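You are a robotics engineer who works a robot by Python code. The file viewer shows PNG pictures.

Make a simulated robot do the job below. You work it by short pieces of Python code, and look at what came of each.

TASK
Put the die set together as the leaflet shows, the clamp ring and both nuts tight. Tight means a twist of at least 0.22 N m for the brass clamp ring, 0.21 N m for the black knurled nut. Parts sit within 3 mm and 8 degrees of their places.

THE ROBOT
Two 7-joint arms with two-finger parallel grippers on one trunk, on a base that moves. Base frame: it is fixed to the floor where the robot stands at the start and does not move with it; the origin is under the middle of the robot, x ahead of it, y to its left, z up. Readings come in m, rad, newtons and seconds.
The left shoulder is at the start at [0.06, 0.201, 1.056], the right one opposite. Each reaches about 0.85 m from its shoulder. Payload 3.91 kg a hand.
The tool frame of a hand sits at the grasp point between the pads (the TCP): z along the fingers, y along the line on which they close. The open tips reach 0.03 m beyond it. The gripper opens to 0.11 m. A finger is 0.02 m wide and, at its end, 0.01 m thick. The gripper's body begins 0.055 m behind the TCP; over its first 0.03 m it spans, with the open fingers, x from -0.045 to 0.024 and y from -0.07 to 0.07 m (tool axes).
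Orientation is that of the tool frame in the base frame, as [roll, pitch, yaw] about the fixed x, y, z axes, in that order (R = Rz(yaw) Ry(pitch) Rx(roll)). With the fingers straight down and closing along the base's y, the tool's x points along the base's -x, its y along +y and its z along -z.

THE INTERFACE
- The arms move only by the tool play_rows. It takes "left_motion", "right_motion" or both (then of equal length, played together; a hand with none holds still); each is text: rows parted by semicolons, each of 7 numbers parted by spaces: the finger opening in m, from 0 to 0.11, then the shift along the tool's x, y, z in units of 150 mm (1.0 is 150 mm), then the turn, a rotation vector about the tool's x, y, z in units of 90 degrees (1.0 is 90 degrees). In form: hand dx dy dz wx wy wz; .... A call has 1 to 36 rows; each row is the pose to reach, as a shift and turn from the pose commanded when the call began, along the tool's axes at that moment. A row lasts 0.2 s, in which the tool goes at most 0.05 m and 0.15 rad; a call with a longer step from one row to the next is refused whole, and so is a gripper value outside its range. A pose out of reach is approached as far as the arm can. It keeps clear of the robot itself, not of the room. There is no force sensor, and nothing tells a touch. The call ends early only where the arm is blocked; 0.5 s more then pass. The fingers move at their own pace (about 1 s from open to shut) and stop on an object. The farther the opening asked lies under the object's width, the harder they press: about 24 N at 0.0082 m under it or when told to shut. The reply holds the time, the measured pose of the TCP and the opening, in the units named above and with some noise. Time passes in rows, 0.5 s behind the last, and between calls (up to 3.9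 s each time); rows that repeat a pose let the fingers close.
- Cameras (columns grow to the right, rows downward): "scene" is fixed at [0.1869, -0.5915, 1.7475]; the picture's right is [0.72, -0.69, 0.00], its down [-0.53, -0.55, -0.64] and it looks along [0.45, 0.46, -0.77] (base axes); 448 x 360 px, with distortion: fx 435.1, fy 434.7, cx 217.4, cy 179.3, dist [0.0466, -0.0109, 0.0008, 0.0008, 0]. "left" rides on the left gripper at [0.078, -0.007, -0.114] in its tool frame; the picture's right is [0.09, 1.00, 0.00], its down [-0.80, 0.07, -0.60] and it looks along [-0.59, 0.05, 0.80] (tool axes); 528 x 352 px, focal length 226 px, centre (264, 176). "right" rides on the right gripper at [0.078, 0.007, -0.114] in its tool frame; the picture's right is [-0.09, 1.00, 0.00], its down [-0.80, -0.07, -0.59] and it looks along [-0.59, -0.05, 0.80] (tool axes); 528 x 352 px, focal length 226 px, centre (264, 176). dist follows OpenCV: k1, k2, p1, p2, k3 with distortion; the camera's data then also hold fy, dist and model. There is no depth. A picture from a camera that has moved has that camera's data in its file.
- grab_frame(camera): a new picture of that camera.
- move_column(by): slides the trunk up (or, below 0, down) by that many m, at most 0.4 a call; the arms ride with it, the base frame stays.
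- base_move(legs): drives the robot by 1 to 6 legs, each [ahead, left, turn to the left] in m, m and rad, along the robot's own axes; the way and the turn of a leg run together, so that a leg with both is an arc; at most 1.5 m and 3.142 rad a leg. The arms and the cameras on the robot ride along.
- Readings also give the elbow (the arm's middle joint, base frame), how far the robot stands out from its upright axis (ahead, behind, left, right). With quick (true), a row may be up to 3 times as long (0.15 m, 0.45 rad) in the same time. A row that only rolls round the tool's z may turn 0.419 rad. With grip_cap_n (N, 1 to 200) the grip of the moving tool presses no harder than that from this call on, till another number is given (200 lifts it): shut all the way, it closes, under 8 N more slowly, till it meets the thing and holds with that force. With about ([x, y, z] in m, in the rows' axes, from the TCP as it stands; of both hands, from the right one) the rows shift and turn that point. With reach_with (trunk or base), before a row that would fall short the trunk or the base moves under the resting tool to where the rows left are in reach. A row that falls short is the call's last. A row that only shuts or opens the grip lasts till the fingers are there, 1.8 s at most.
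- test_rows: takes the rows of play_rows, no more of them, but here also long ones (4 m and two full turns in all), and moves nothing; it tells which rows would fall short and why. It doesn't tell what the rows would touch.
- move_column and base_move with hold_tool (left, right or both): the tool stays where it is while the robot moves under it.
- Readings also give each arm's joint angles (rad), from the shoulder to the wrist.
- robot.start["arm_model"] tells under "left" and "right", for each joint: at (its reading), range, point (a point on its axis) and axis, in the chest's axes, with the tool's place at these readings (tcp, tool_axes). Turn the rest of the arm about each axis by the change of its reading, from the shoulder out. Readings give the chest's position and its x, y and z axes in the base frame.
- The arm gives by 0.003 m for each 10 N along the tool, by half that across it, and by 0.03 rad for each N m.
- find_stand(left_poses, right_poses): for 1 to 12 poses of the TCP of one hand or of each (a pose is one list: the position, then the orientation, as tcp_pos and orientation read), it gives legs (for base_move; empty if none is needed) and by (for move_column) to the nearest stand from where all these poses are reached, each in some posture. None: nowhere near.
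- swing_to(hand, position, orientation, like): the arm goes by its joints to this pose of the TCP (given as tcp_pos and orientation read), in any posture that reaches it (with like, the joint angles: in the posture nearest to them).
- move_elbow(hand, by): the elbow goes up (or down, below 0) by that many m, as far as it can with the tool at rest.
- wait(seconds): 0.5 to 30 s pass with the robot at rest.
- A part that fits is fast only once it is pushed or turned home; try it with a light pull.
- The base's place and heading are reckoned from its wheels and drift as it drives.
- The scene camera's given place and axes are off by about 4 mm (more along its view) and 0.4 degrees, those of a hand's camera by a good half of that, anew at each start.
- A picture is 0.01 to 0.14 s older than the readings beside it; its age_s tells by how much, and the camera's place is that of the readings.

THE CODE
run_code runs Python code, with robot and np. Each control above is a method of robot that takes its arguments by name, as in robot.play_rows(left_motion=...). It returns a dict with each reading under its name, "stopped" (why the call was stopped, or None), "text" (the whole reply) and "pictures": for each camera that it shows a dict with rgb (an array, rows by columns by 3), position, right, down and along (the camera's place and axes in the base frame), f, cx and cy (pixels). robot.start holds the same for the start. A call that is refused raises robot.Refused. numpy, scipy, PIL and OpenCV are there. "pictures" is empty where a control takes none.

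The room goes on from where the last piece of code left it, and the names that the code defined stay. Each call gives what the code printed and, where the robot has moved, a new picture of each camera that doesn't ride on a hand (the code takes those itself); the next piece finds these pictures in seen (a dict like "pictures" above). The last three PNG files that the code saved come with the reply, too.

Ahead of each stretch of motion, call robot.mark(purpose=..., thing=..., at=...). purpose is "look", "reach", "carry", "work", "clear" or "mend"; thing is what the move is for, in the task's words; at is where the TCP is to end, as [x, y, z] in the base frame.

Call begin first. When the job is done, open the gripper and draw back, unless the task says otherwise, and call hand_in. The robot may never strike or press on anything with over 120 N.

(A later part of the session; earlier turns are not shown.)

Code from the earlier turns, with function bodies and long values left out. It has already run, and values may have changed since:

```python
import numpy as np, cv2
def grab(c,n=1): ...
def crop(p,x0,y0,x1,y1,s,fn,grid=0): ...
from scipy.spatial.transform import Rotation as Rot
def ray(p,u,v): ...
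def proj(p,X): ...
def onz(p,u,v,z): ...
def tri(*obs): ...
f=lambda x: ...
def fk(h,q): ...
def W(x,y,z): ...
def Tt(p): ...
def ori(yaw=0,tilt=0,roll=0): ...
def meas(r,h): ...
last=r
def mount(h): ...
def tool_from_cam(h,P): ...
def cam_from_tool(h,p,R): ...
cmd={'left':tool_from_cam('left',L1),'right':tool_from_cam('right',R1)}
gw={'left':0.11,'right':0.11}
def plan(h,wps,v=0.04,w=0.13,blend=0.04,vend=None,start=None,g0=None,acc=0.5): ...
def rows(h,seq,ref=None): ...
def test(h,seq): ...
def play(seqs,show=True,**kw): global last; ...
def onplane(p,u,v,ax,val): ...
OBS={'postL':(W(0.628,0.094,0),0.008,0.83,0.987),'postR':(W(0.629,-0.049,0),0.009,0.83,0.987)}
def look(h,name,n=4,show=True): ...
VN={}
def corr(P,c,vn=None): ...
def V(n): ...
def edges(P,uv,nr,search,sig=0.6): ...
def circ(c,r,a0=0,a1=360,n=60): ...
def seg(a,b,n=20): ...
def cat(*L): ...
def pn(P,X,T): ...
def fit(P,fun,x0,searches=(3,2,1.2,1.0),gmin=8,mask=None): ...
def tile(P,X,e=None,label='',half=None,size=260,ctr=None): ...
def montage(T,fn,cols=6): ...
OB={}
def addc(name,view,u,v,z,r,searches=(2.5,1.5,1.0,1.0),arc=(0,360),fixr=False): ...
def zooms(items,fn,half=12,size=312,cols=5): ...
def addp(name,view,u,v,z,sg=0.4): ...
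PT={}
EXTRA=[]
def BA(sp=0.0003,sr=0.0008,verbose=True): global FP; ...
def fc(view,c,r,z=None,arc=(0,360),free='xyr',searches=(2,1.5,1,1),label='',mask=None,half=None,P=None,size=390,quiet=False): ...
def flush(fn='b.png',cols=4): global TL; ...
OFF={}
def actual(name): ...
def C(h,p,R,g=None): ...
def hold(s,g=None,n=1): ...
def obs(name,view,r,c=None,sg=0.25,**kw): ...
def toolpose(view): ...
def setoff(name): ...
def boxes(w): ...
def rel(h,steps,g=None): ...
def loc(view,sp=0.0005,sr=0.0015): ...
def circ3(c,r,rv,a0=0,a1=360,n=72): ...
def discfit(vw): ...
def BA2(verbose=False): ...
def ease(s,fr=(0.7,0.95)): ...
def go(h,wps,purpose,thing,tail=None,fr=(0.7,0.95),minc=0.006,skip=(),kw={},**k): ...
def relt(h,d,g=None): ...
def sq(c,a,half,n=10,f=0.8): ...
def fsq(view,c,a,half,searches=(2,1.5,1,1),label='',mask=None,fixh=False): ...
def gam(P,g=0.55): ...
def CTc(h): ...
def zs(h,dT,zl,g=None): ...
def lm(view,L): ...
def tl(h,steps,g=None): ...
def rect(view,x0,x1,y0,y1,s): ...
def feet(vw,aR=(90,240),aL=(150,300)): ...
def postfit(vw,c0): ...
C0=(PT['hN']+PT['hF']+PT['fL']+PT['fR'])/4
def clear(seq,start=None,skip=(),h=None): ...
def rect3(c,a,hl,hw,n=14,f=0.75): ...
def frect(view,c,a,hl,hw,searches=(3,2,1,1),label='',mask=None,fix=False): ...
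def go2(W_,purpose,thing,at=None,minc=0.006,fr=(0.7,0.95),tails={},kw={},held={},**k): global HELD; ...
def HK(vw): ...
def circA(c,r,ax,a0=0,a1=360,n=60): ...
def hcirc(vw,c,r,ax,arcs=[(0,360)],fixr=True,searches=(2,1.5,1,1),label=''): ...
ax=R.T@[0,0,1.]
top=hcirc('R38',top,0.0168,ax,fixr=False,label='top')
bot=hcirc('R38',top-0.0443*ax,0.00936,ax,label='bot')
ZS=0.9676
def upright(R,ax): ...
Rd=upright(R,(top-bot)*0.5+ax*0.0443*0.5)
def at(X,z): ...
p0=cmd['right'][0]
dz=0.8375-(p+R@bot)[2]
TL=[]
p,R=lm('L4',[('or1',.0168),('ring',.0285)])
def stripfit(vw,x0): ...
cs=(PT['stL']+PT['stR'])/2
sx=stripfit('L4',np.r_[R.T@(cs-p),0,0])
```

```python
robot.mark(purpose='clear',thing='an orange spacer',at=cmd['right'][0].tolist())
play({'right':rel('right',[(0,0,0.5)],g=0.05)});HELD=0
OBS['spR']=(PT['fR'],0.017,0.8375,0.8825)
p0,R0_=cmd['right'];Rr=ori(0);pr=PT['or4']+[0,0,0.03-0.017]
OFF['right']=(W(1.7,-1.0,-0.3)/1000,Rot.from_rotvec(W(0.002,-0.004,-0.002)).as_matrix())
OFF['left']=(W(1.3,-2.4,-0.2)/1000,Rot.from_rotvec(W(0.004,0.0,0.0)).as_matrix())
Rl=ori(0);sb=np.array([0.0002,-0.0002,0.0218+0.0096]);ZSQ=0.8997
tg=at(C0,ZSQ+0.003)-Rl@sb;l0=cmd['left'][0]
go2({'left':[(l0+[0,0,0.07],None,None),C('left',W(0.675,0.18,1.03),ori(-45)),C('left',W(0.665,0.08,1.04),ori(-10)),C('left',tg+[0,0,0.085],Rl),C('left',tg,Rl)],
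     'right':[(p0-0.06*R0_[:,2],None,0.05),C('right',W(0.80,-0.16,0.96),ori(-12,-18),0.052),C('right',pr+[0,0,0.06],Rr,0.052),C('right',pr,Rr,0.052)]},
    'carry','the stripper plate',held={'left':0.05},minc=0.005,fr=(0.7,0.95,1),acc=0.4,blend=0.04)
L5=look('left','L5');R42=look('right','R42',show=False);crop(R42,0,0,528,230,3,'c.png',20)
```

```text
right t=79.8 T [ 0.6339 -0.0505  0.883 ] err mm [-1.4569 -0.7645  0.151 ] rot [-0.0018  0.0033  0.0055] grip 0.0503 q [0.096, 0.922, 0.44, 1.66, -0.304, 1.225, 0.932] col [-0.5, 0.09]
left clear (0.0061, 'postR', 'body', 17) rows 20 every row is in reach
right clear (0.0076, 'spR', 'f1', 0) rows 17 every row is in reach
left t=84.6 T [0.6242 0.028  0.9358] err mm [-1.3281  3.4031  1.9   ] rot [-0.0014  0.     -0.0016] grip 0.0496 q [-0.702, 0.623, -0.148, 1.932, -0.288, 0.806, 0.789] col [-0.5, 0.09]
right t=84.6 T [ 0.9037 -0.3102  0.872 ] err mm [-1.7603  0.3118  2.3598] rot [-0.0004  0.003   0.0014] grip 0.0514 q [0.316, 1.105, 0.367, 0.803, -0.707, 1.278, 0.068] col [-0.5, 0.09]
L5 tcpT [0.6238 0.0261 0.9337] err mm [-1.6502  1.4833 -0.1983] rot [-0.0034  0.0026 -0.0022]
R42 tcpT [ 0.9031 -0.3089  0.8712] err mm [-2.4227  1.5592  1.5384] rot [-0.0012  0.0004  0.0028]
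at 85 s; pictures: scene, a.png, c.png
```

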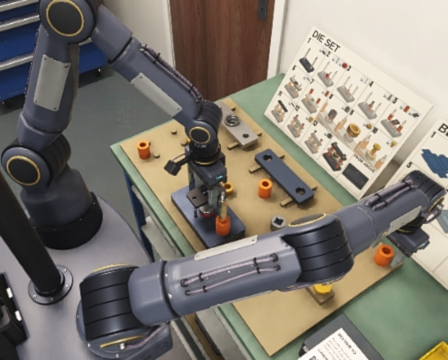

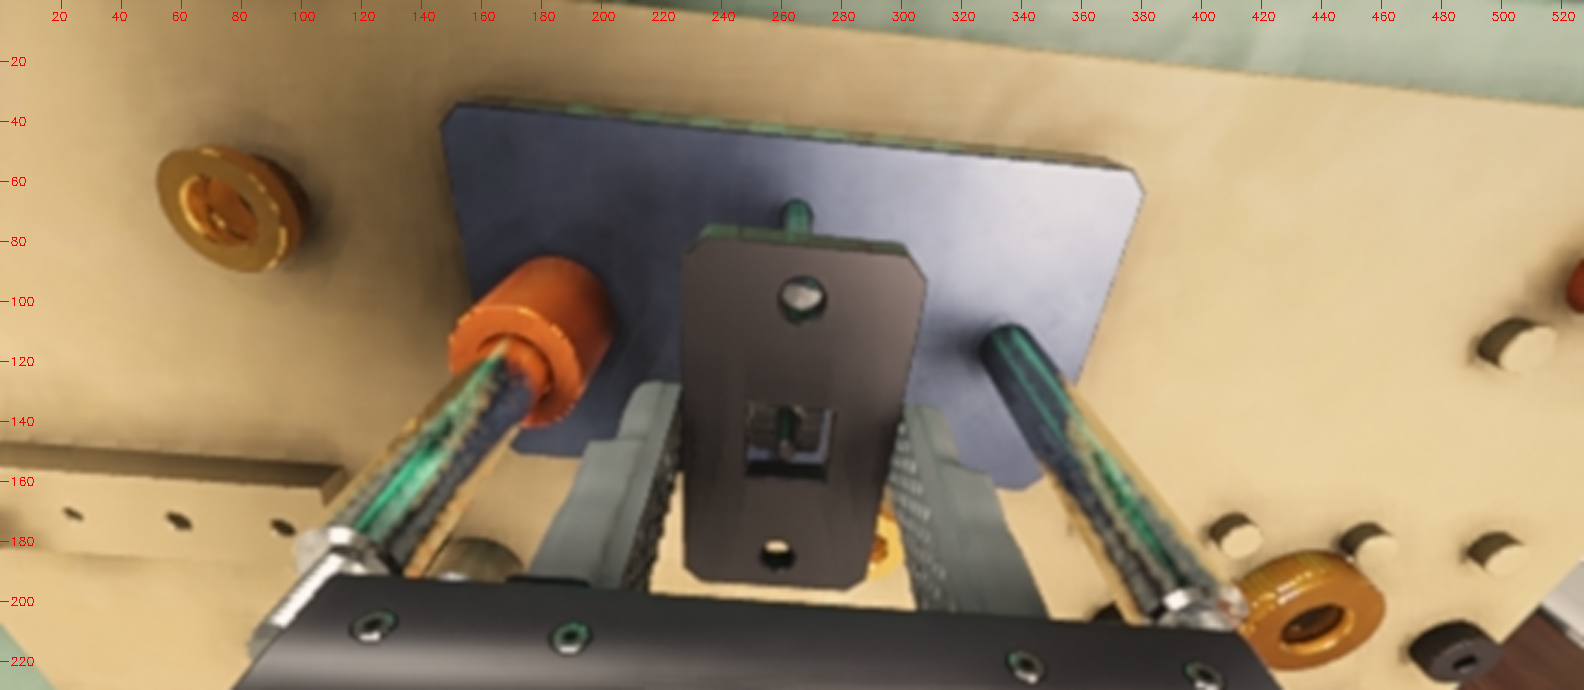

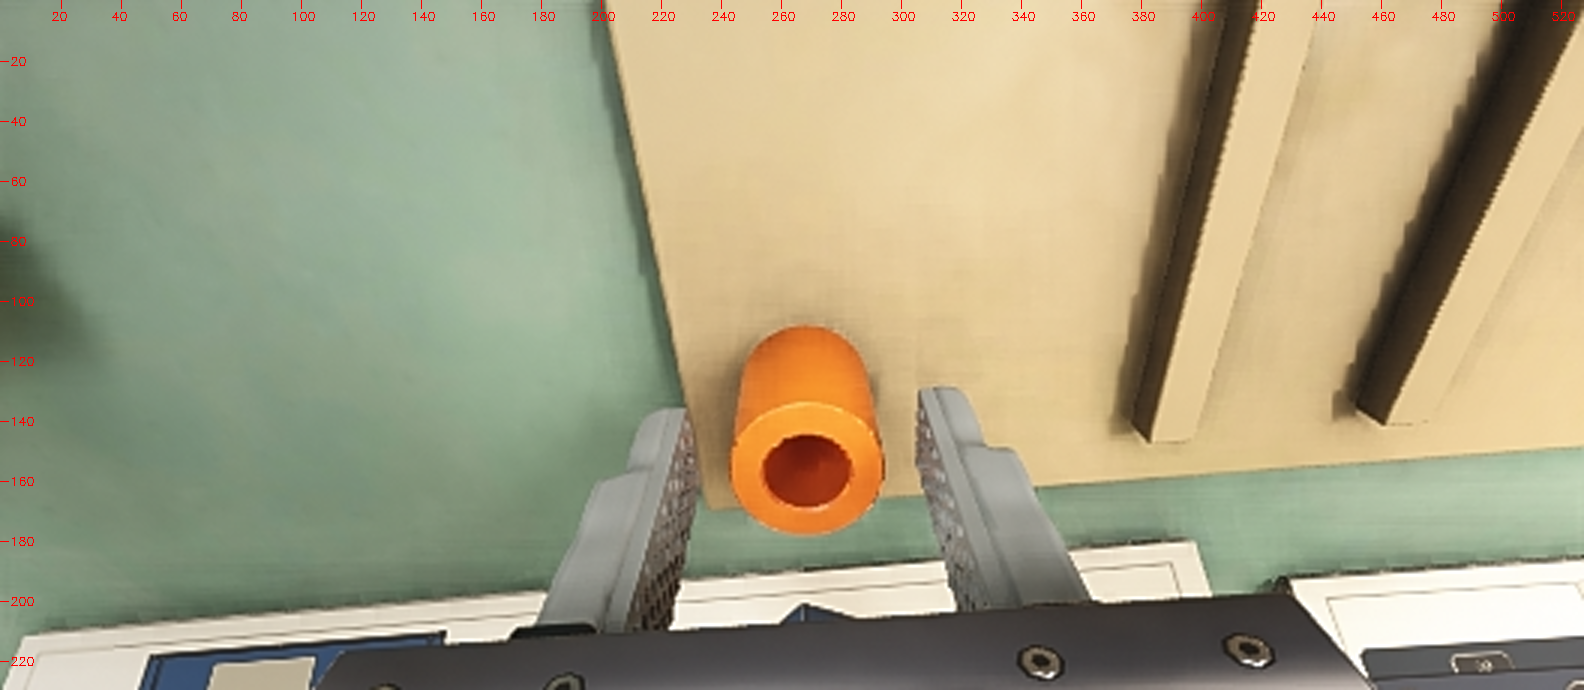

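```python
PT['spR']=at(PT['fR'],0.8377+0.0443)
obs('fL','L5',0.00905,arc=(130,320),free='xy',searches=(3,2,1,1),half=20);obs('hN','L5',0.0049,arc=(100,260),free='xy',searches=(3,2,1,1),half=12,sg=0.4)
p,R=lm('L5',[('bush2',.0168),('ring',.0285),('nut1',.0152)])
BA2();p,R=toolpose('L5');print(VN['L5']*1000,Tt(p),Tt(p-cmd['left'][0])*1000)
C0=(PT['hN']+PT['hF']+PT['fL']+PT['fR'])/4
sx5=stripfit('L5',sx)
print('post top in hand',R.T@(at(C0,ZSQ)+W(0.0003,0,0)-p)*1000,'tool yaw',np.degrees(np.arctan2(*Tt(-R[:,0])[[1,0]])),'up',R.T@[0,0,1.])
TL.append(tile(gam(V('L5'),0.4),np.vstack([sq(at(C0,ZSQ),0,0.009)[0],circ(PT['ndP'],0.0025,n=12)[0]]),None,'pred',half=22,size=390))
TL.append(tile(gam(V('L5'),0.4),at(C0,ZSQ)[None],None,'raw',half=22,size=390))
flush()
```

```text
fL L5 T [0.6234 0.0971 0.8377] d 18.10 med 0.13
   d mm [-0.9  -1.89  0.  ]
hN L5 T [0.5889 0.0252 0.8377] d 9.80 med 0.11
   d mm [-1.11 -1.55  0.  ]
   d mm [-0.79  0.01  0.  ]
   d mm [-1.82 -0.57  0.  ]
   d mm [-2.97 -2.66  0.  ]
loc L5 [ 0.8971  0.9871  1.1082 -0.7216  0.202  -2.0682] res [ 2.1 -1.1  1.1  0.7 -0.6  0.5 -3.4 -0.7  0.2  1.6]
L5 vis tcp [0.6245 0.0272 0.9348] err [-0.9547  2.6156  0.9106] rot [-4.1194  2.6743 -4.3147]
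cost 91.01486807278503 n 425 FP [0.0297 0.0099 0.0011]
left [ 1.3026  1.3402 -2.6169 -0.4465 -0.4467  0.3895] sd [0.305  0.415  0.5652 1.7948 1.4299 1.1851]
right [-2.0875 -0.7984  0.4442 -3.052  -3.2996 -0.6183] sd [0.1577 0.2963 0.5043 0.9331 0.7556 0.7908]
scene [-5.6008  1.9288  6.1211  1.7744 -4.2028 -0.8345] sd [2.7697 2.8897 1.5876 2.444  2.3578 1.5757]
big {}
[ 0.9198  1.0357  0.9734 -0.5589  0.0481 -1.4892] [0.6246 0.0273 0.9347] [-0.9405  2.669   0.7758]
L5 strip [ 0.0663  0.014  21.7933] yaw,pitch deg [0.0933 2.1998] 0.18927983899290896
post top in hand [-0.047  -0.4382 34.9758] tool yaw -0.21432299171747196 up [ 0.0025  0.0001 -1.    ]
at 85 s; pictures: b.png
```

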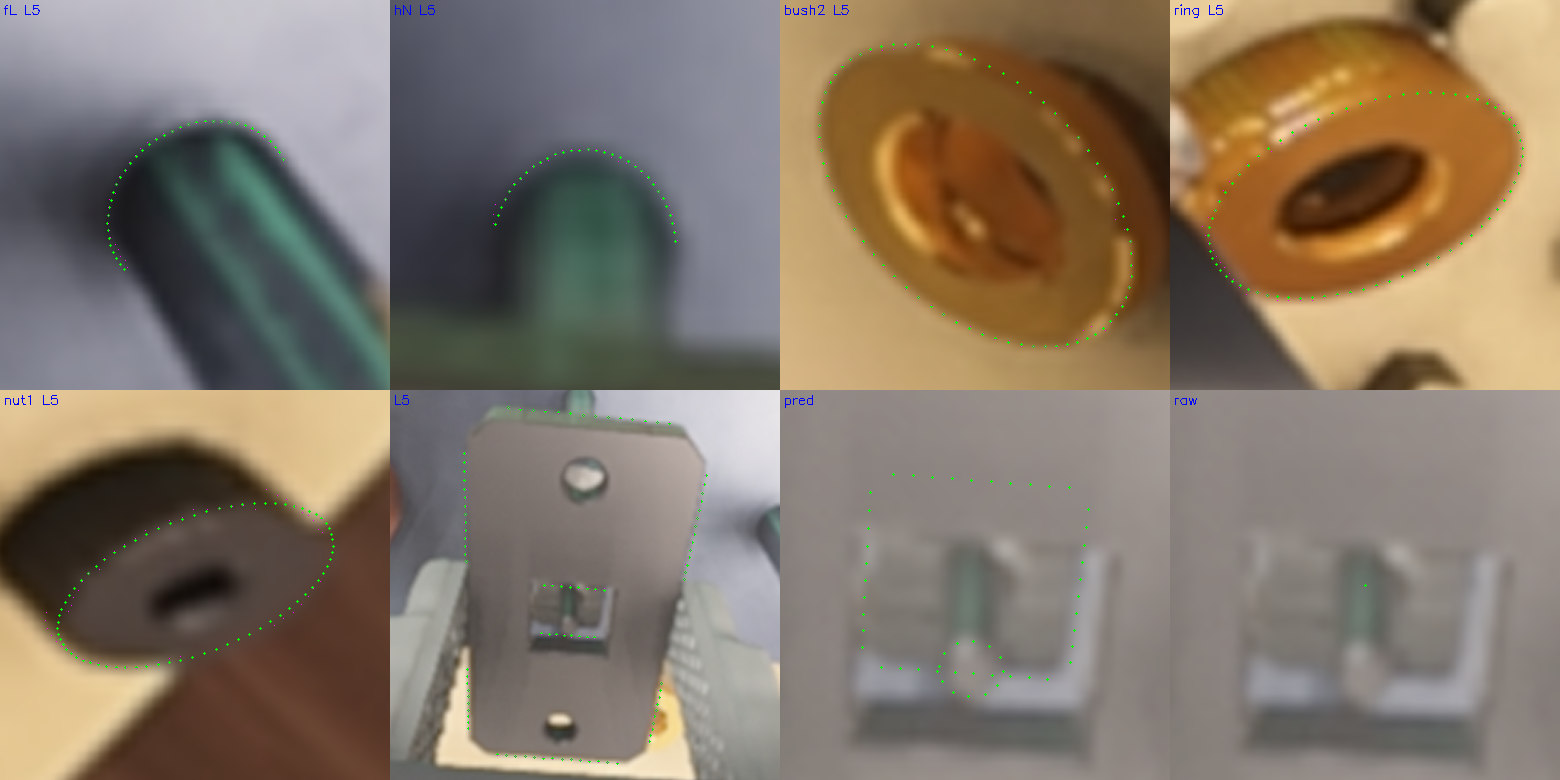

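```python
robot.mark(purpose='carry',thing='the stripper plate',at=(at(C0,0.8547)-Rl@sb).tolist())
play({'left':tl('left',[(-0.1,-0.6,1.5),(-0.1,-0.6,3.5),(-0.1,-0.6,5.5),(-0.1,-0.6,7.5)])}); L6=look('left','L6',show=False)
def lmL(vw):
    obs('fL',vw,0.00905,arc=(130,320),free='xy',searches=(3,2,1,1),half=20,quiet=True);return lm(vw,[('bush2',.0168),('ring',.0285)])
p,R=lmL('L6');TL=[];stripfit('L6',sx5)
print('post top in hand',R.T@(at(C0,ZSQ)+W(0.0003,0,0)-p)*1000,'tool yaw',np.degrees(np.arctan2(*Tt(-R[:,0])[[1,0]])),'up',R.T@[0,0,1.])
TL.append(tile(gam(V('L6'),0.4),at(C0,ZSQ)[None],None,'raw',half=22,size=390));flush()
```

```text
left t=85.6 T [0.6247 0.0262 0.9266] err mm [-0.8784  2.1434  0.2023] rot [-0.0014  0.     -0.0016] grip 0.0496 q [-0.7, 0.641, -0.152, 1.937, -0.291, 0.782, 0.792] col [-0.5, 0.09]
L6 tcpT [0.6263 0.0259 0.927 ] err mm [0.7511 1.876  0.5596] rot [-0.003   0.0006 -0.0028]
   d mm [ 2.12 -1.48  0.  ]
   d mm [ 1.86 -0.37  0.  ]
   d mm [1.92 0.04 0.  ]
loc L6 [-1.64    1.2052  0.1454 -1.1143  1.1388 -0.6904] res [ 3.2 -0.8 -0.4  0.3 -1.2  0.1]
L6 vis tcp [0.6245 0.0268 0.9271] err [-1.0879  2.7507  0.7058] rot [-4.2816  1.5549 -3.4822]
L6 strip [ 0.1599 -0.     21.7933] yaw,pitch deg [0.1124 2.0822] 0.18651900462811
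post top in hand [-0.0459  0.0603 27.4034] tool yaw -0.199706986042688 up [ 0.0015 -0.0003 -1.    ]
at 86 s; pictures: scene, b.png
```

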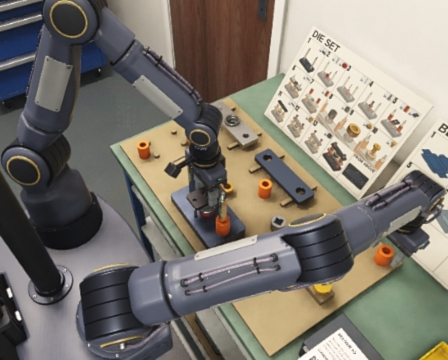

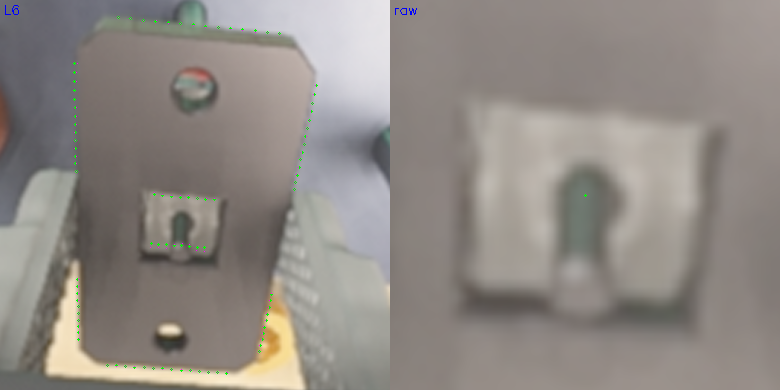

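```python
p0,R0_=cmd['left'];Rn=Rot.from_euler('z',np.radians(0.3)).as_matrix()@R0_
robot.mark(purpose='carry',thing='the stripper plate',at=(at(C0,0.8547)-Rl@sb).tolist())
play({'left':[(p0+W(-0.2,0.1,z)/1000,Rn,gw['left']) for z in(-6,-14,-21,-25,-27.5,-29)]}); L7=look('left','L7',show=False)
p,R=lmL('L7');TL=[];stripfit('L7',sx5)
print('pin tops in hand',R.T@(PT['pN']-p)*1000,R.T@(PT['pF']-p)*1000,'tool yaw',np.degrees(np.arctan2(*Tt(-R[:,0])[[1,0]])),'up',R.T@[0,0,1.])
flush()
```

```text
left t=87.1 T [0.6239 0.0277 0.8981] err mm [-1.4671  3.5226  0.7023] rot [-0.0004  0.003   0.0012] grip 0.0496 q [-0.686, 0.709, -0.164, 1.957, -0.3, 0.696, 0.806] col [-0.5, 0.09]
L7 tcpT [0.6243 0.0266 0.8978] err mm [-1.1109  2.4378  0.394 ] rot [-0.0012  0.0042  0.0004]
   d mm [-0.43 -1.6   0.  ]
   d mm [-0.64  0.71  0.  ]
   d mm [-1.39 -0.95  0.  ]
loc L7 [ 0.3822  0.6189  1.0379 -1.5317  0.5728 -0.8597] res [ 3.2 -1.  -0.3  0.7 -1.7  0.5]
L7 vis tcp [0.6245 0.0273 0.8988] err [-0.8522  3.1112  1.4335] rot [-2.7796  4.4995 -0.4857]
L7 strip [ 0.0685 -0.0276 21.7933] yaw,pitch deg [0.1869 2.047 ] 0.23248808838716983
pin tops in hand [34.4292  0.0015 29.2596] [-33.581   -0.3592  28.9632] tool yaw 0.2718167597135586 up [ 0.0045  0.0012 -1.    ]
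at 87 s; pictures: scene, b.png
```

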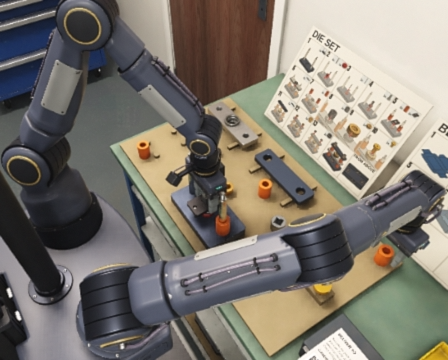

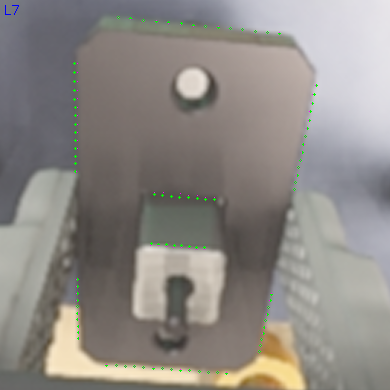

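```python
robot.mark(purpose='carry',thing='the stripper plate',at=(at(C0,0.8547)-Rl@sb).tolist())
play({'left':zs('left',(-0.3,-0.1),[-3,-7,-10.5,-12.5,-13])}); L8=look('left','L8')
p,R=lmL('L8');TL=[];stripfit('L8',sx5)
print('pin tops in hand',R.T@(PT['pN']-p)*1000,R.T@(PT['pF']-p)*1000,'plate bottom z',(p+R@sb)[2])
flush()
```

```text
left t=88.3 T [0.624  0.0261 0.8871] err mm [-1.0662  2.0133  2.7023] rot [-0.0024 -0.005   0.0032] grip 0.0496 q [-0.689, 0.735, -0.173, 1.967, -0.309, 0.653, 0.817] col [-0.5, 0.09]
L8 tcpT [0.6237 0.0254 0.8878] err mm [-1.442   1.3783  3.4488] rot [-0.0038 -0.0057  0.0014]
   d mm [ 0.21 -1.34  0.  ]
   d mm [ 0.2  -1.26  0.  ]
   d mm [-0.07  1.69  0.  ]
loc L8 [ 0.429   1.0801 -0.4935 -1.4513  0.7357 -2.3708] res [ 3.2 -1.  -0.1  0.4 -4.2  0.6]
L8 vis tcp [0.6239 0.0266 0.8874] err [-1.2254  2.5124  2.9567] rot [-5.3427 -5.2476 -0.9778]
L8 strip [ 1.1778  0.0333 21.7933] yaw,pitch deg [0.6689 0.3613] 0.17880047299555724
pin tops in hand [33.9764  0.7414 17.4489] [-34.0337   0.4128  17.8155] plate bottom z 0.8559540337008689
at 88 s; pictures: scene, a.png, b.png
```

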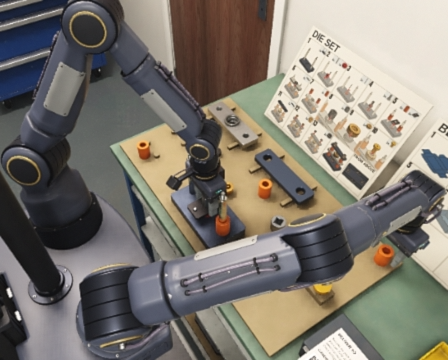

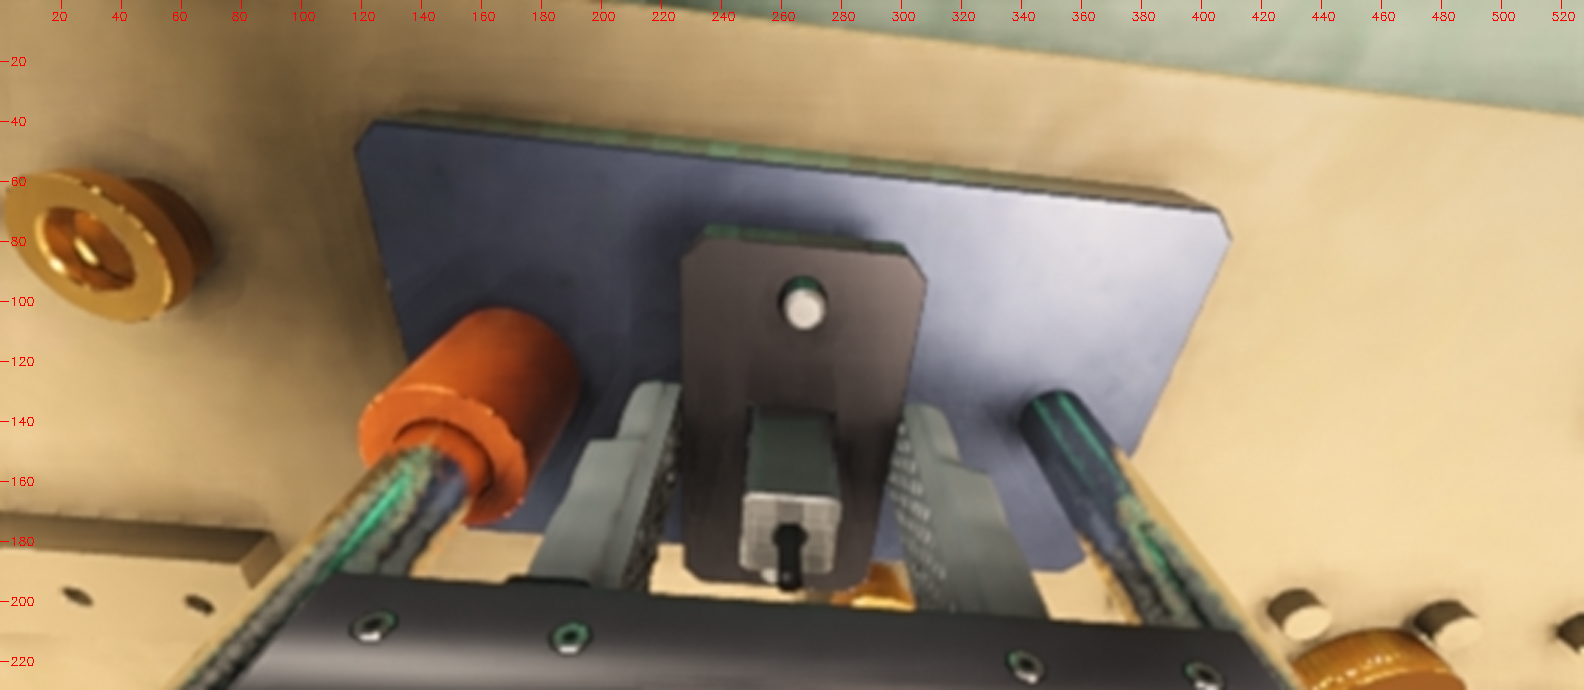

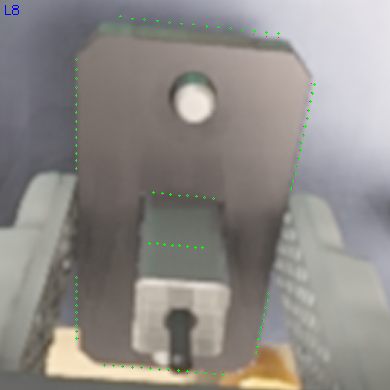

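```python
robot.mark(purpose='clear',thing='the stripper plate',at=(cmd['left'][0]+[0,0,0.08]).tolist())
s=zs('left',(0,0),[2.2]);s+=hold(s,0.061);play({'left':s})
L9=look('left','L9',show=False);crop(gam(L9),215,60,320,210,6,'c.png',10)
OFF['left']=(W(1.2,-2.6,-0.4)/1000,Rot.from_rotvec(W(0.003,-0.001,0.001)).as_matrix())
Ro=ori(20,-35);gp=PT['or1']-[0,0,0.012];pg=gp-0.018*Ro[:,2];l0=cmd['left'][0]
go('left',[(l0+[0,0,0.10],None,0.06),C('left',W(0.68,0.10,1.0),ori(5,-8),0.056),C('left',W(0.65,0.25,0.98),ori(15,-26),0.052),C('left',pg+[0,0,0.06],Ro,0.052),C('left',pg,Ro,0.052)],'reach','an orange spacer',blend=0.04,minc=0.004)
L10=look('left','L10')
```

```text
left t=89.2 T [0.6236 0.0279 0.8876] err mm [-1.5177  3.8616  1.0023] rot [-0.0004 -0.005   0.0032] grip 0.0609 q [-0.689, 0.735, -0.173, 1.97, -0.309, 0.651, 0.819] col [-0.5, 0.09]
L9 tcpT [0.6222 0.0266 0.8868] err mm [-2.9076  2.5671  0.1764] rot [-0.0008 -0.0032  0.0008]
clear (0.0002, 'postL', 'f1', 3) rows 16 every row is in reach
Traceback (most recent call last):
  File "code78", line 7, in <module>
    go('left',[(l0+[0,0,0.10],None,0.06),C('left',W(0.68,0.10,1.0),ori(5,-8),0.056),C('left',W(0.65,0.25,0.98),ori(15,-26),0.052),C('left',pg+[0,0,0.06],Ro,0.052),C('left',pg,Ro,0.052)],'reach','an orange spacer',blend=0.04,minc=0.004)
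    ~~^^^^^^^^^^^^^^^^^^^^^^^^^^^^^^^^^^^^^^^^^^^^^^^^^^^^^^^^^^^^^^^^^^^^^^^^^^^^^^^^^^^^^^^^^^^^^^^^^^^^^^^^^^^^^^^^^^^^^^^^^^^^^^^^^^^^^^^^^^^^^^^^^^^^^^^^^^^^^^^^^^^^^^^^^^^^^^^^^^^^^^^^^^^^^^^^^^^^^^^^^^^^^^^^^^^^^^^^^^^^^^^^^^^^^
  File "code30", line 16, in go
    if c[0]<minc or 'every row' not in t['text']: raise RuntimeError('not moved')
                                                  ^^^^^^^^^^^^^^^^^^^^^^^^^^^^^^^
RuntimeError: not moved
at 89 s; pictures: scene, c.png
```

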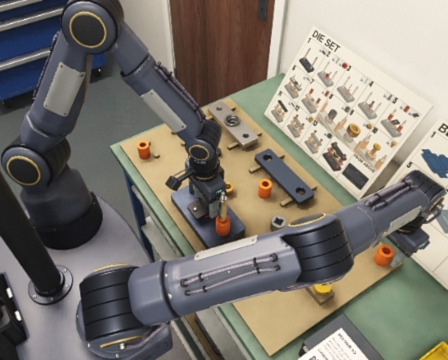

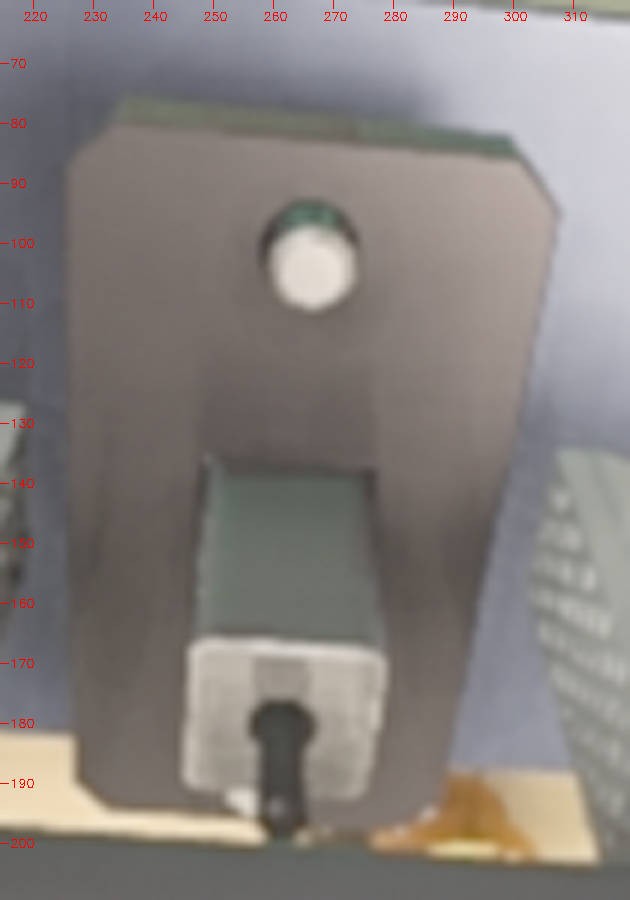

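```python
go('left',[(l0+[0,0,0.15],None,0.06),C('left',W(0.635,0.13,1.04),ori(7,-10),0.056),C('left',W(0.61,0.27,0.99),ori(17,-30),0.052),C('left',pg+[0,0,0.06],Ro,0.052),C('left',pg,Ro,0.052)],'reach','an orange spacer',blend=0.04,minc=0.004)
L10=look('left','L10')
```

```text
clear (0.0054, 'postR', 'body', 0) rows 17 every row is in reach
left t=92.8 T [0.5964 0.3148 0.861 ] err mm [-1.5127  2.9418  1.798 ] rot [-0.0004 -0.      0.001 ] grip 0.0527 q [0.07, 0.719, -0.379, 1.752, -0.08, 1.194, 0.075] col [-0.5, 0.09]
L10 tcpT [0.5969 0.3143 0.8607] err mm [-1.0052  2.4596  1.5271] rot [ 0.0017  0.0007 -0.0021]
at 93 s; pictures: scene, a.png
```

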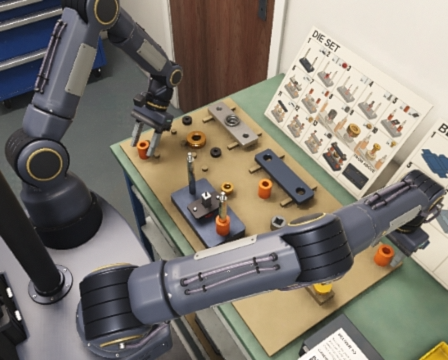

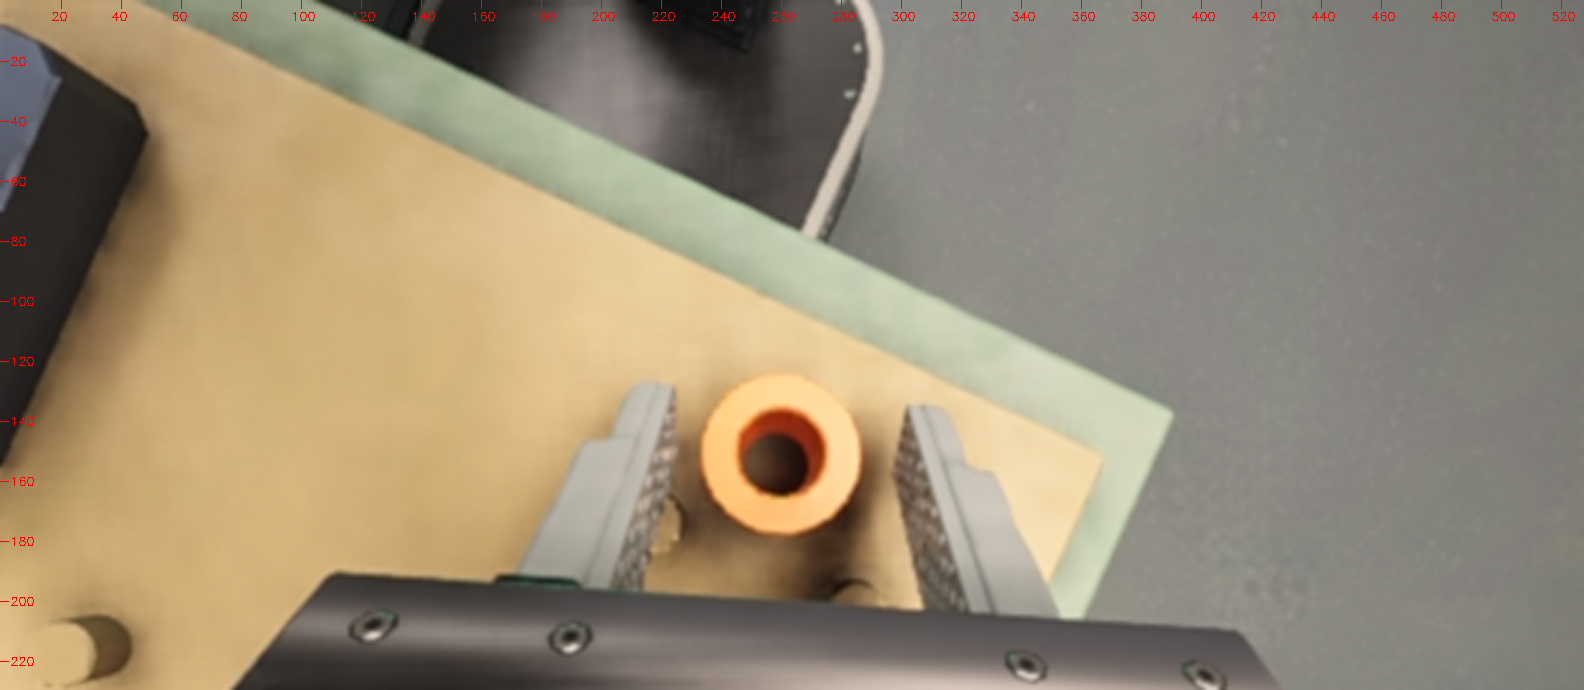

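```python
p,R=lm('L10',[('or1',.0168)]);dL=R.T@(PT['or1']-p)*1000;print(dL)
p,R=lm('R42',[('or4',.0168)]);dR=R.T@(PT['or4']-p)*1000;print(dR);TL=[]
robot.mark(purpose='reach',thing='the orange spacers',at=pg.tolist())
play({'left':[relt('left',(0,dL[1],0.5),0.044),relt('left',(0,dL[1],0.5),0.02)],'right':[relt('right',(dR[0],dR[1],1),0.044),relt('right',(dR[0],dR[1],1),0.02)]})
L11=look('left','L11',show=False);R43=look('right','R43',show=False)
p,R=lm('L11',[('or1',.0168)]);TL=[]
ax=R.T@[0,0,1.];top=R.T@(PT['or1']-p)
top=hcirc('L11',top,0.0168,ax,fixr=False,label='top');bot=hcirc('L11',top-0.0443*ax,0.00936,ax,label='bot')
print('axis tilt',Tt(R@(top-bot))/0.0443)
bot=0.5*bot+0.5*(top-0.0443*ax)
Rd=upright(R,top-bot)
OFF['left']=(W(1.2,-2.6,-0.6)/1000,Rot.from_rotvec(W(0.001,-0.001,0.001)).as_matrix())
tg=at(PT['poL'],ZS+0.004)-Rd@bot;p0=cmd['left'][0];HELD=0.0335
if 0.032<last['left_gripper_width']<0.035:
    go('left',[(p0+[0,0,0.05],None,None),C('left',tg+W(-0.008,0.07,0.028),Rd),C('left',tg+[0,0,0.028],Rd),C('left',tg,Rd)],'carry','an orange spacer',acc=0.34,fr=(0.7,0.95,1),blend=0.025)
    L12=look('left','L12')
flush()
```

```text
d mm [ 1.55 -1.47  0.  ]
loc L10 [-1.2086  1.6946  0.0921  0.0226  0.0241 -0.0477] res [ 0.3 -0.2]
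L10 vis tcp [0.5954 0.3157 0.8608] err [-2.508   3.9001  1.6193] rot [ 1.6949  0.7419 -2.1601]
[ 5.5597 -1.6972  8.7016]
   d mm [-0.06  1.    0.  ]
loc R42 [-0.1417 -0.9558  0.0263 -0.0362  0.0067 -0.0035] res [-0.2  0. ]
R42 vis tcp [ 0.9031 -0.3099  0.8712] err [-2.3842  0.5937  1.5646] rot [-1.248   0.3663  2.7777]
[-0.6174  0.4158 14.3605]
left t=93.7 T [0.5955 0.3146 0.8606] err mm [-2.7101  4.4658  1.8124] rot [-0.0004 -0.      0.001 ] grip 0.0335 q [0.066, 0.721, -0.377, 1.754, -0.079, 1.192, 0.077] col [-0.5, 0.09]
right t=93.7 T [ 0.9048 -0.3083  0.8702] err mm [-1.323   1.8259  1.5565] rot [-0.0026  0.003   0.0014] grip 0.0332 q [0.314, 1.108, 0.367, 0.798, -0.707, 1.279, 0.068] col [-0.5, 0.09]
L11 tcpT [0.5962 0.3126 0.8598] err mm [-2.0248  2.5039  1.0422] rot [ 0.0018  0.0007 -0.0024]
R43 tcpT [ 0.9037 -0.3086  0.87  ] err mm [-2.3831  1.5243  1.3104] rot [-0.0015  0.0007  0.0012]
   d mm [ 0.71 -1.35  0.  ]
loc L11 [-0.421   1.4172  0.0623  0.0189  0.0106 -0.0351] res [ 0.2 -0. ]
L11 vis tcp [0.5955 0.3139 0.8599] err [-2.702   3.8182  1.1045] rot [ 1.7774  0.7625 -2.4529]
top L11 [ 5.6848 -0.0328  7.6648] d 33.26 med 0.16
bot L11 [-19.4265  -0.3287  44.1602] d 18.72 med 0.17
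axis tilt [0.0052 0.0043 1.    ]
clear (0.0065, 'postL', 'f1', 13) rows 14 every row is in reach
left t=96.6 T [0.6335 0.1028 1.0187] err mm [-0.5095  3.3348  0.3362] rot [-0.0022  0.0039  0.0042] grip 0.0336 q [-0.407, 0.597, -0.209, 1.6, 0.12, 1.538, 0.607] col [-0.5, 0.09]
L12 tcpT [0.6329 0.102  1.0185] err mm [-1.1682  2.5175  0.1719] rot [-0.0016  0.0024  0.0004]
at 97 s; pictures: scene, a.png, b.png
```

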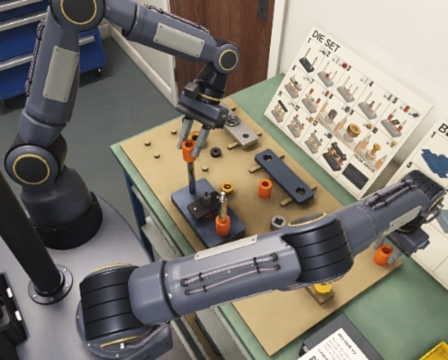

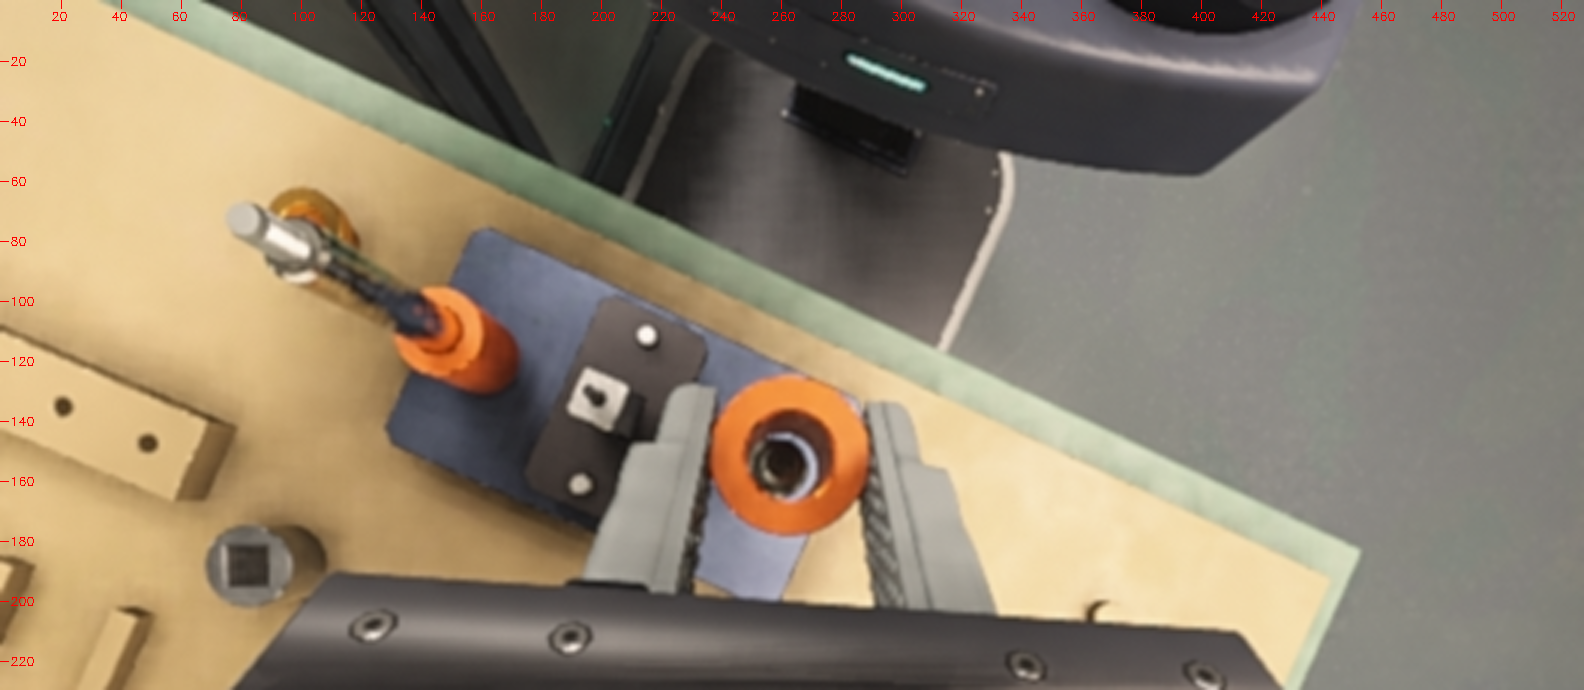

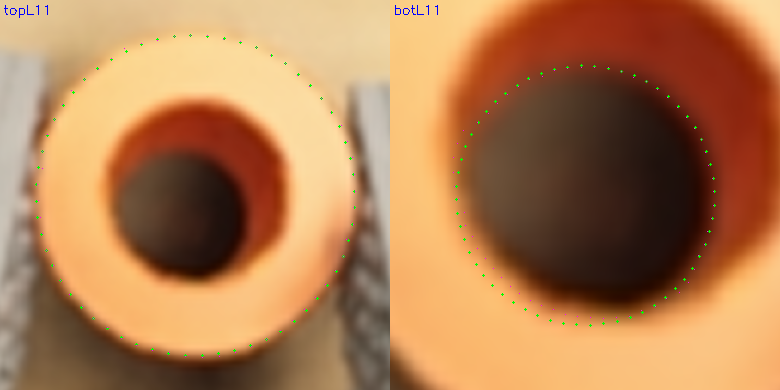

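```python
cc,an,hh=fsq('L12',PT['col'],23.5,0.0092,label='col');OB[('col','L12')]=(proj(V('L12'),cc)[0],None,cc[2])
p,R=lm('L12',[('poR',.004),('pN',.0035),('pF',.0035)])
BA2();p,R=toolpose('L12');print(VN['L12']*1000,Tt(p-cmd['left'][0])*1000)
top2=hcirc('L12',top,0.0166,ax,label='top')
print('post axis rel bottom',Tt(at(PT['poL'],(p+R@bot)[2])-(p+R@bot))*1000,'bottom z',(p+R@bot)[2],'tilt',Tt(R@(top-bot))/0.0443)
TL.append(tile(gam(V('L12')),np.vstack([circ(PT['poL'],0.004)[0],circ(at(PT['poL'],ZS),0.009)[0]]),None,'pred',half=20,size=390))
TL.append(tile(gam(V('L12')),circ(PT['poL'],0.02)[0][:1],None,'raw',half=20,size=390,ctr=proj(V('L12'),PT['poL'])[0]))
flush()
```

```text
col L12 [ 0.7547 -0.1013  0.84  ] ang 23.6 side 18.37 med 0.16
   d mm [-0.13 -0.18  0.  ]
   d mm [-0.35 -1.6   0.  ]
   d mm [ 0.03 -1.59  0.  ]
loc L12 [ 0.5064  1.24    1.3273  0.5544  0.1067 -0.6823] res [-0.3 -0.8 -0.9  0.   0.9  1.8  1.9 -0.2]
L12 vis tcp [0.6331 0.1033 1.0199] err [-0.9028  3.832   1.4986] rot [-1.1041  2.5831 -0.2584]
cost 116.34139201974419 n 457 FP [0.0297 0.0099 0.001 ]
left [ 1.6326  1.4726 -2.5134  0.3742 -1.2412  0.1936] sd [0.2817 0.3633 0.5094 1.5265 1.2357 0.9739]
right [-2.1482 -0.8165  0.7735 -2.9022 -3.1777 -0.5094] sd [0.1549 0.2851 0.4591 0.9235 0.7352 0.7389]
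scene [-5.0102  2.279   7.1711  1.9522 -4.6382 -0.8939] sd [2.7489 2.8463 1.4696 2.4124 2.338  1.5346]
big {('ring', 'R32'): [1.1, 0.4]}
[ 0.4707  0.6982  0.6649  0.6987 -0.0874 -0.2047] [-0.836   3.2933  0.8357]
top L12 [5.8082 0.1983 7.7521] d 33.20 med 0.32
post axis rel bottom [-0.2064 -1.0214  0.    ] bottom z 0.9718475535218876 tilt [ 0.0014 -0.0001  1.    ]
at 97 s; pictures: b.png
```

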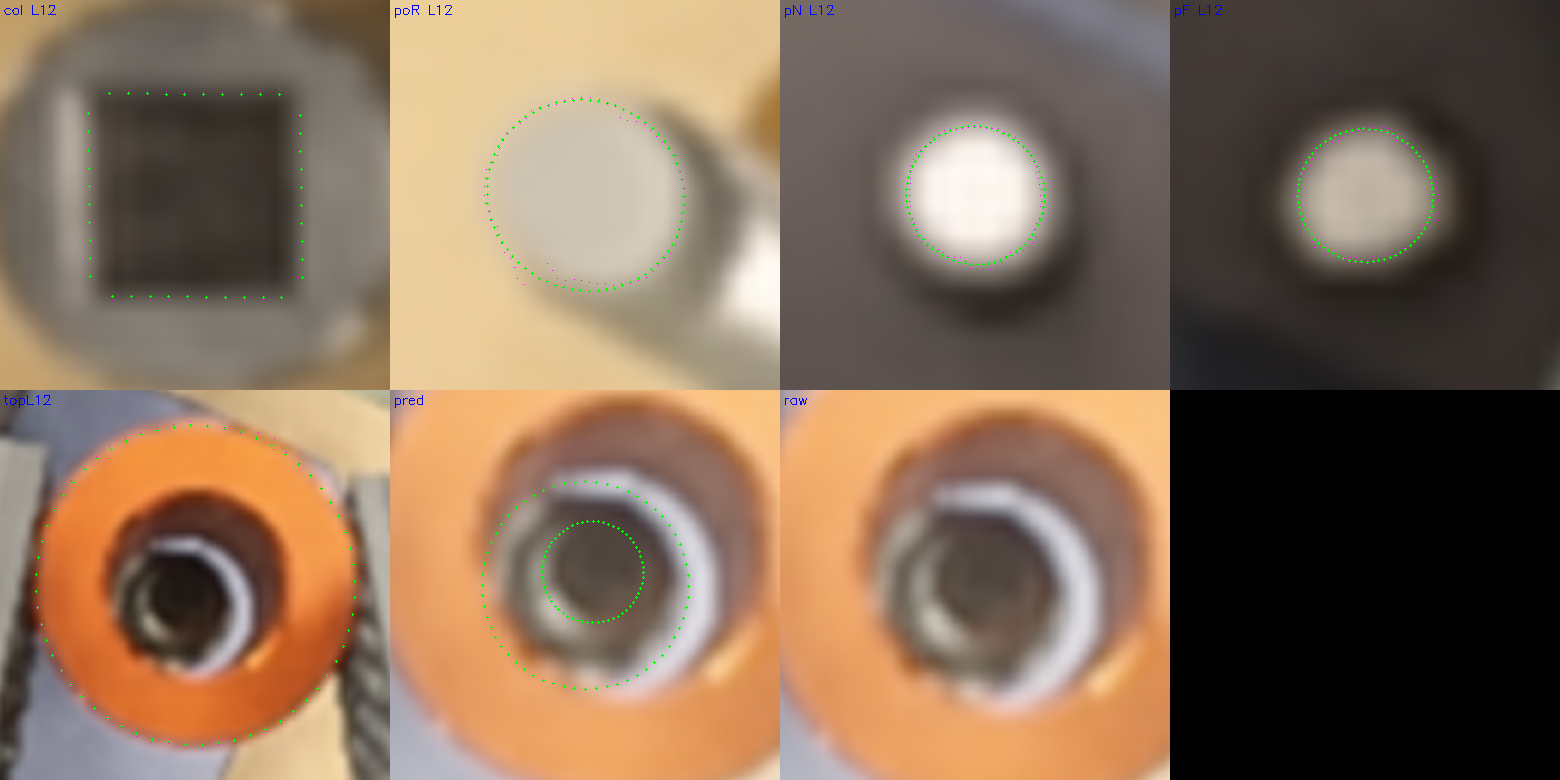

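```python
robot.mark(purpose='carry',thing='an orange spacer',at=(at(PT['fL'],0.8375)-Rd@bot).tolist())
play({'left':zs('left',(0.0,-1.2),[-2,-4.5,-7,-9.5])}); L13=look('left','L13',show=False)
cc,an,hh=fsq('L13',PT['col'],23.5,0.0092,label='col');OB[('col','L13')]=(proj(V('L13'),cc)[0],None,cc[2])
p,R=lm('L13',[('poR',.004),('pN',.0035),('pF',.0035)]);TL=[]
top2=hcirc('L13',top,0.0166,ax,label='top')
print('post axis rel bottom',Tt(at(PT['poL'],(p+R@bot)[2])-(p+R@bot))*1000,'bottom z',(p+R@bot)[2]);flush()
```

```text
left t=97.7 T [0.6339 0.1018 1.0097] err mm [-0.1271  3.5894  0.8362] rot [-0.0022  0.0039  0.0032] grip 0.0336 q [-0.401, 0.611, -0.209, 1.611, 0.122, 1.513, 0.6] col [-0.5, 0.09]
L13 tcpT [0.6335 0.101  1.0094] err mm [-0.5895  2.7228  0.5694] rot [-0.0024  0.0031  0.0005]
col L13 [ 0.7548 -0.1006  0.8399] ang 23.4 side 18.02 med 0.11
   d mm [0.62 0.9  0.  ]
   d mm [ 0.29 -0.32  0.  ]
   d mm [ 0.62 -0.16  0.  ]
loc L13 [-0.4004  0.4536  1.4699  0.4312 -0.3691  0.1364] res [ 0.2  0.5 -0.4 -0.6  0.2  1.5  0.6 -0.8]
L13 vis tcp [0.633  0.1013 1.0109] err [-1.0662  3.0954  2.0384] rot [-1.896   2.7995  0.6648]
top L13 [5.8359 0.1968 7.7714] d 33.20 med 0.22
post axis rel bottom [0.0405 0.4261 0.    ] bottom z 0.9635565344101484
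at 98 s; pictures: scene, b.png
```

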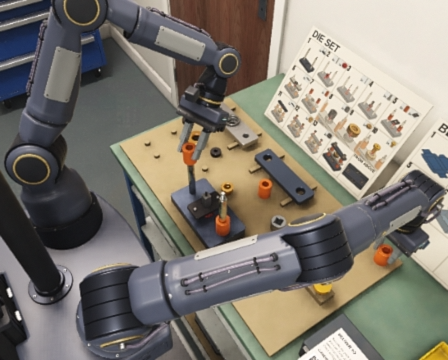

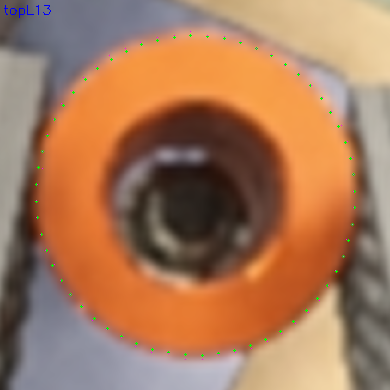

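```python
p0=cmd['left'][0]
go('left',[(p0+W(0.5,0.0,-125.3)/1000,None,None)],'carry','an orange spacer',v=0.025,fr=(0.8,),minc=0.004)
L14=look('left','L14')
obs('poL','L14',0.004,searches=(6,4,2,1,1),sg=0.4)
p,R=lm('L14',[('pN',.0035),('pF',.0035)]);
print('post axis rel bottom',Tt(at(PT['poL'],(p+R@bot)[2])-(p+R@bot))*1000,'bottom z',(p+R@bot)[2]);flush()
```

```text
clear (0.005, 'postL', 'f1', 7) rows 8 every row is in reach
left t=99.5 T [0.6337 0.1005 0.886 ] err mm [-0.8767  2.2191  2.4362] rot [-0.0002  0.0057 -0.0005] grip 0.0336 q [-0.323, 0.85, -0.23, 1.679, 0.141, 1.216, 0.476] col [-0.5, 0.09]
L14 tcpT [0.6339 0.1017 0.8845] err mm [-0.6168  3.439   0.9793] rot [-0.0019  0.0048 -0.0015]
poL L14 T [0.6252 0.0997 0.9852] d 7.83 med 0.16
   d mm [0.75 1.05 0.  ]
   d mm [0.45 0.34 0.  ]
   d mm [0.91 0.85 0.  ]
loc L14 [-0.9237 -0.7613 -0.5629  0.5333 -1.7702 -0.6988] res [-0.  -0.3  0.9  1.3 -1.  -0.7]
L14 vis tcp [0.6332 0.1008 0.884 ] err [-1.3792  2.5221  0.4142] rot [-1.0337  3.1418 -2.2118]
post axis rel bottom [-0.1215  0.9342  0.    ] bottom z 0.8366326176345059
at 100 s; pictures: scene, a.png, b.png
```

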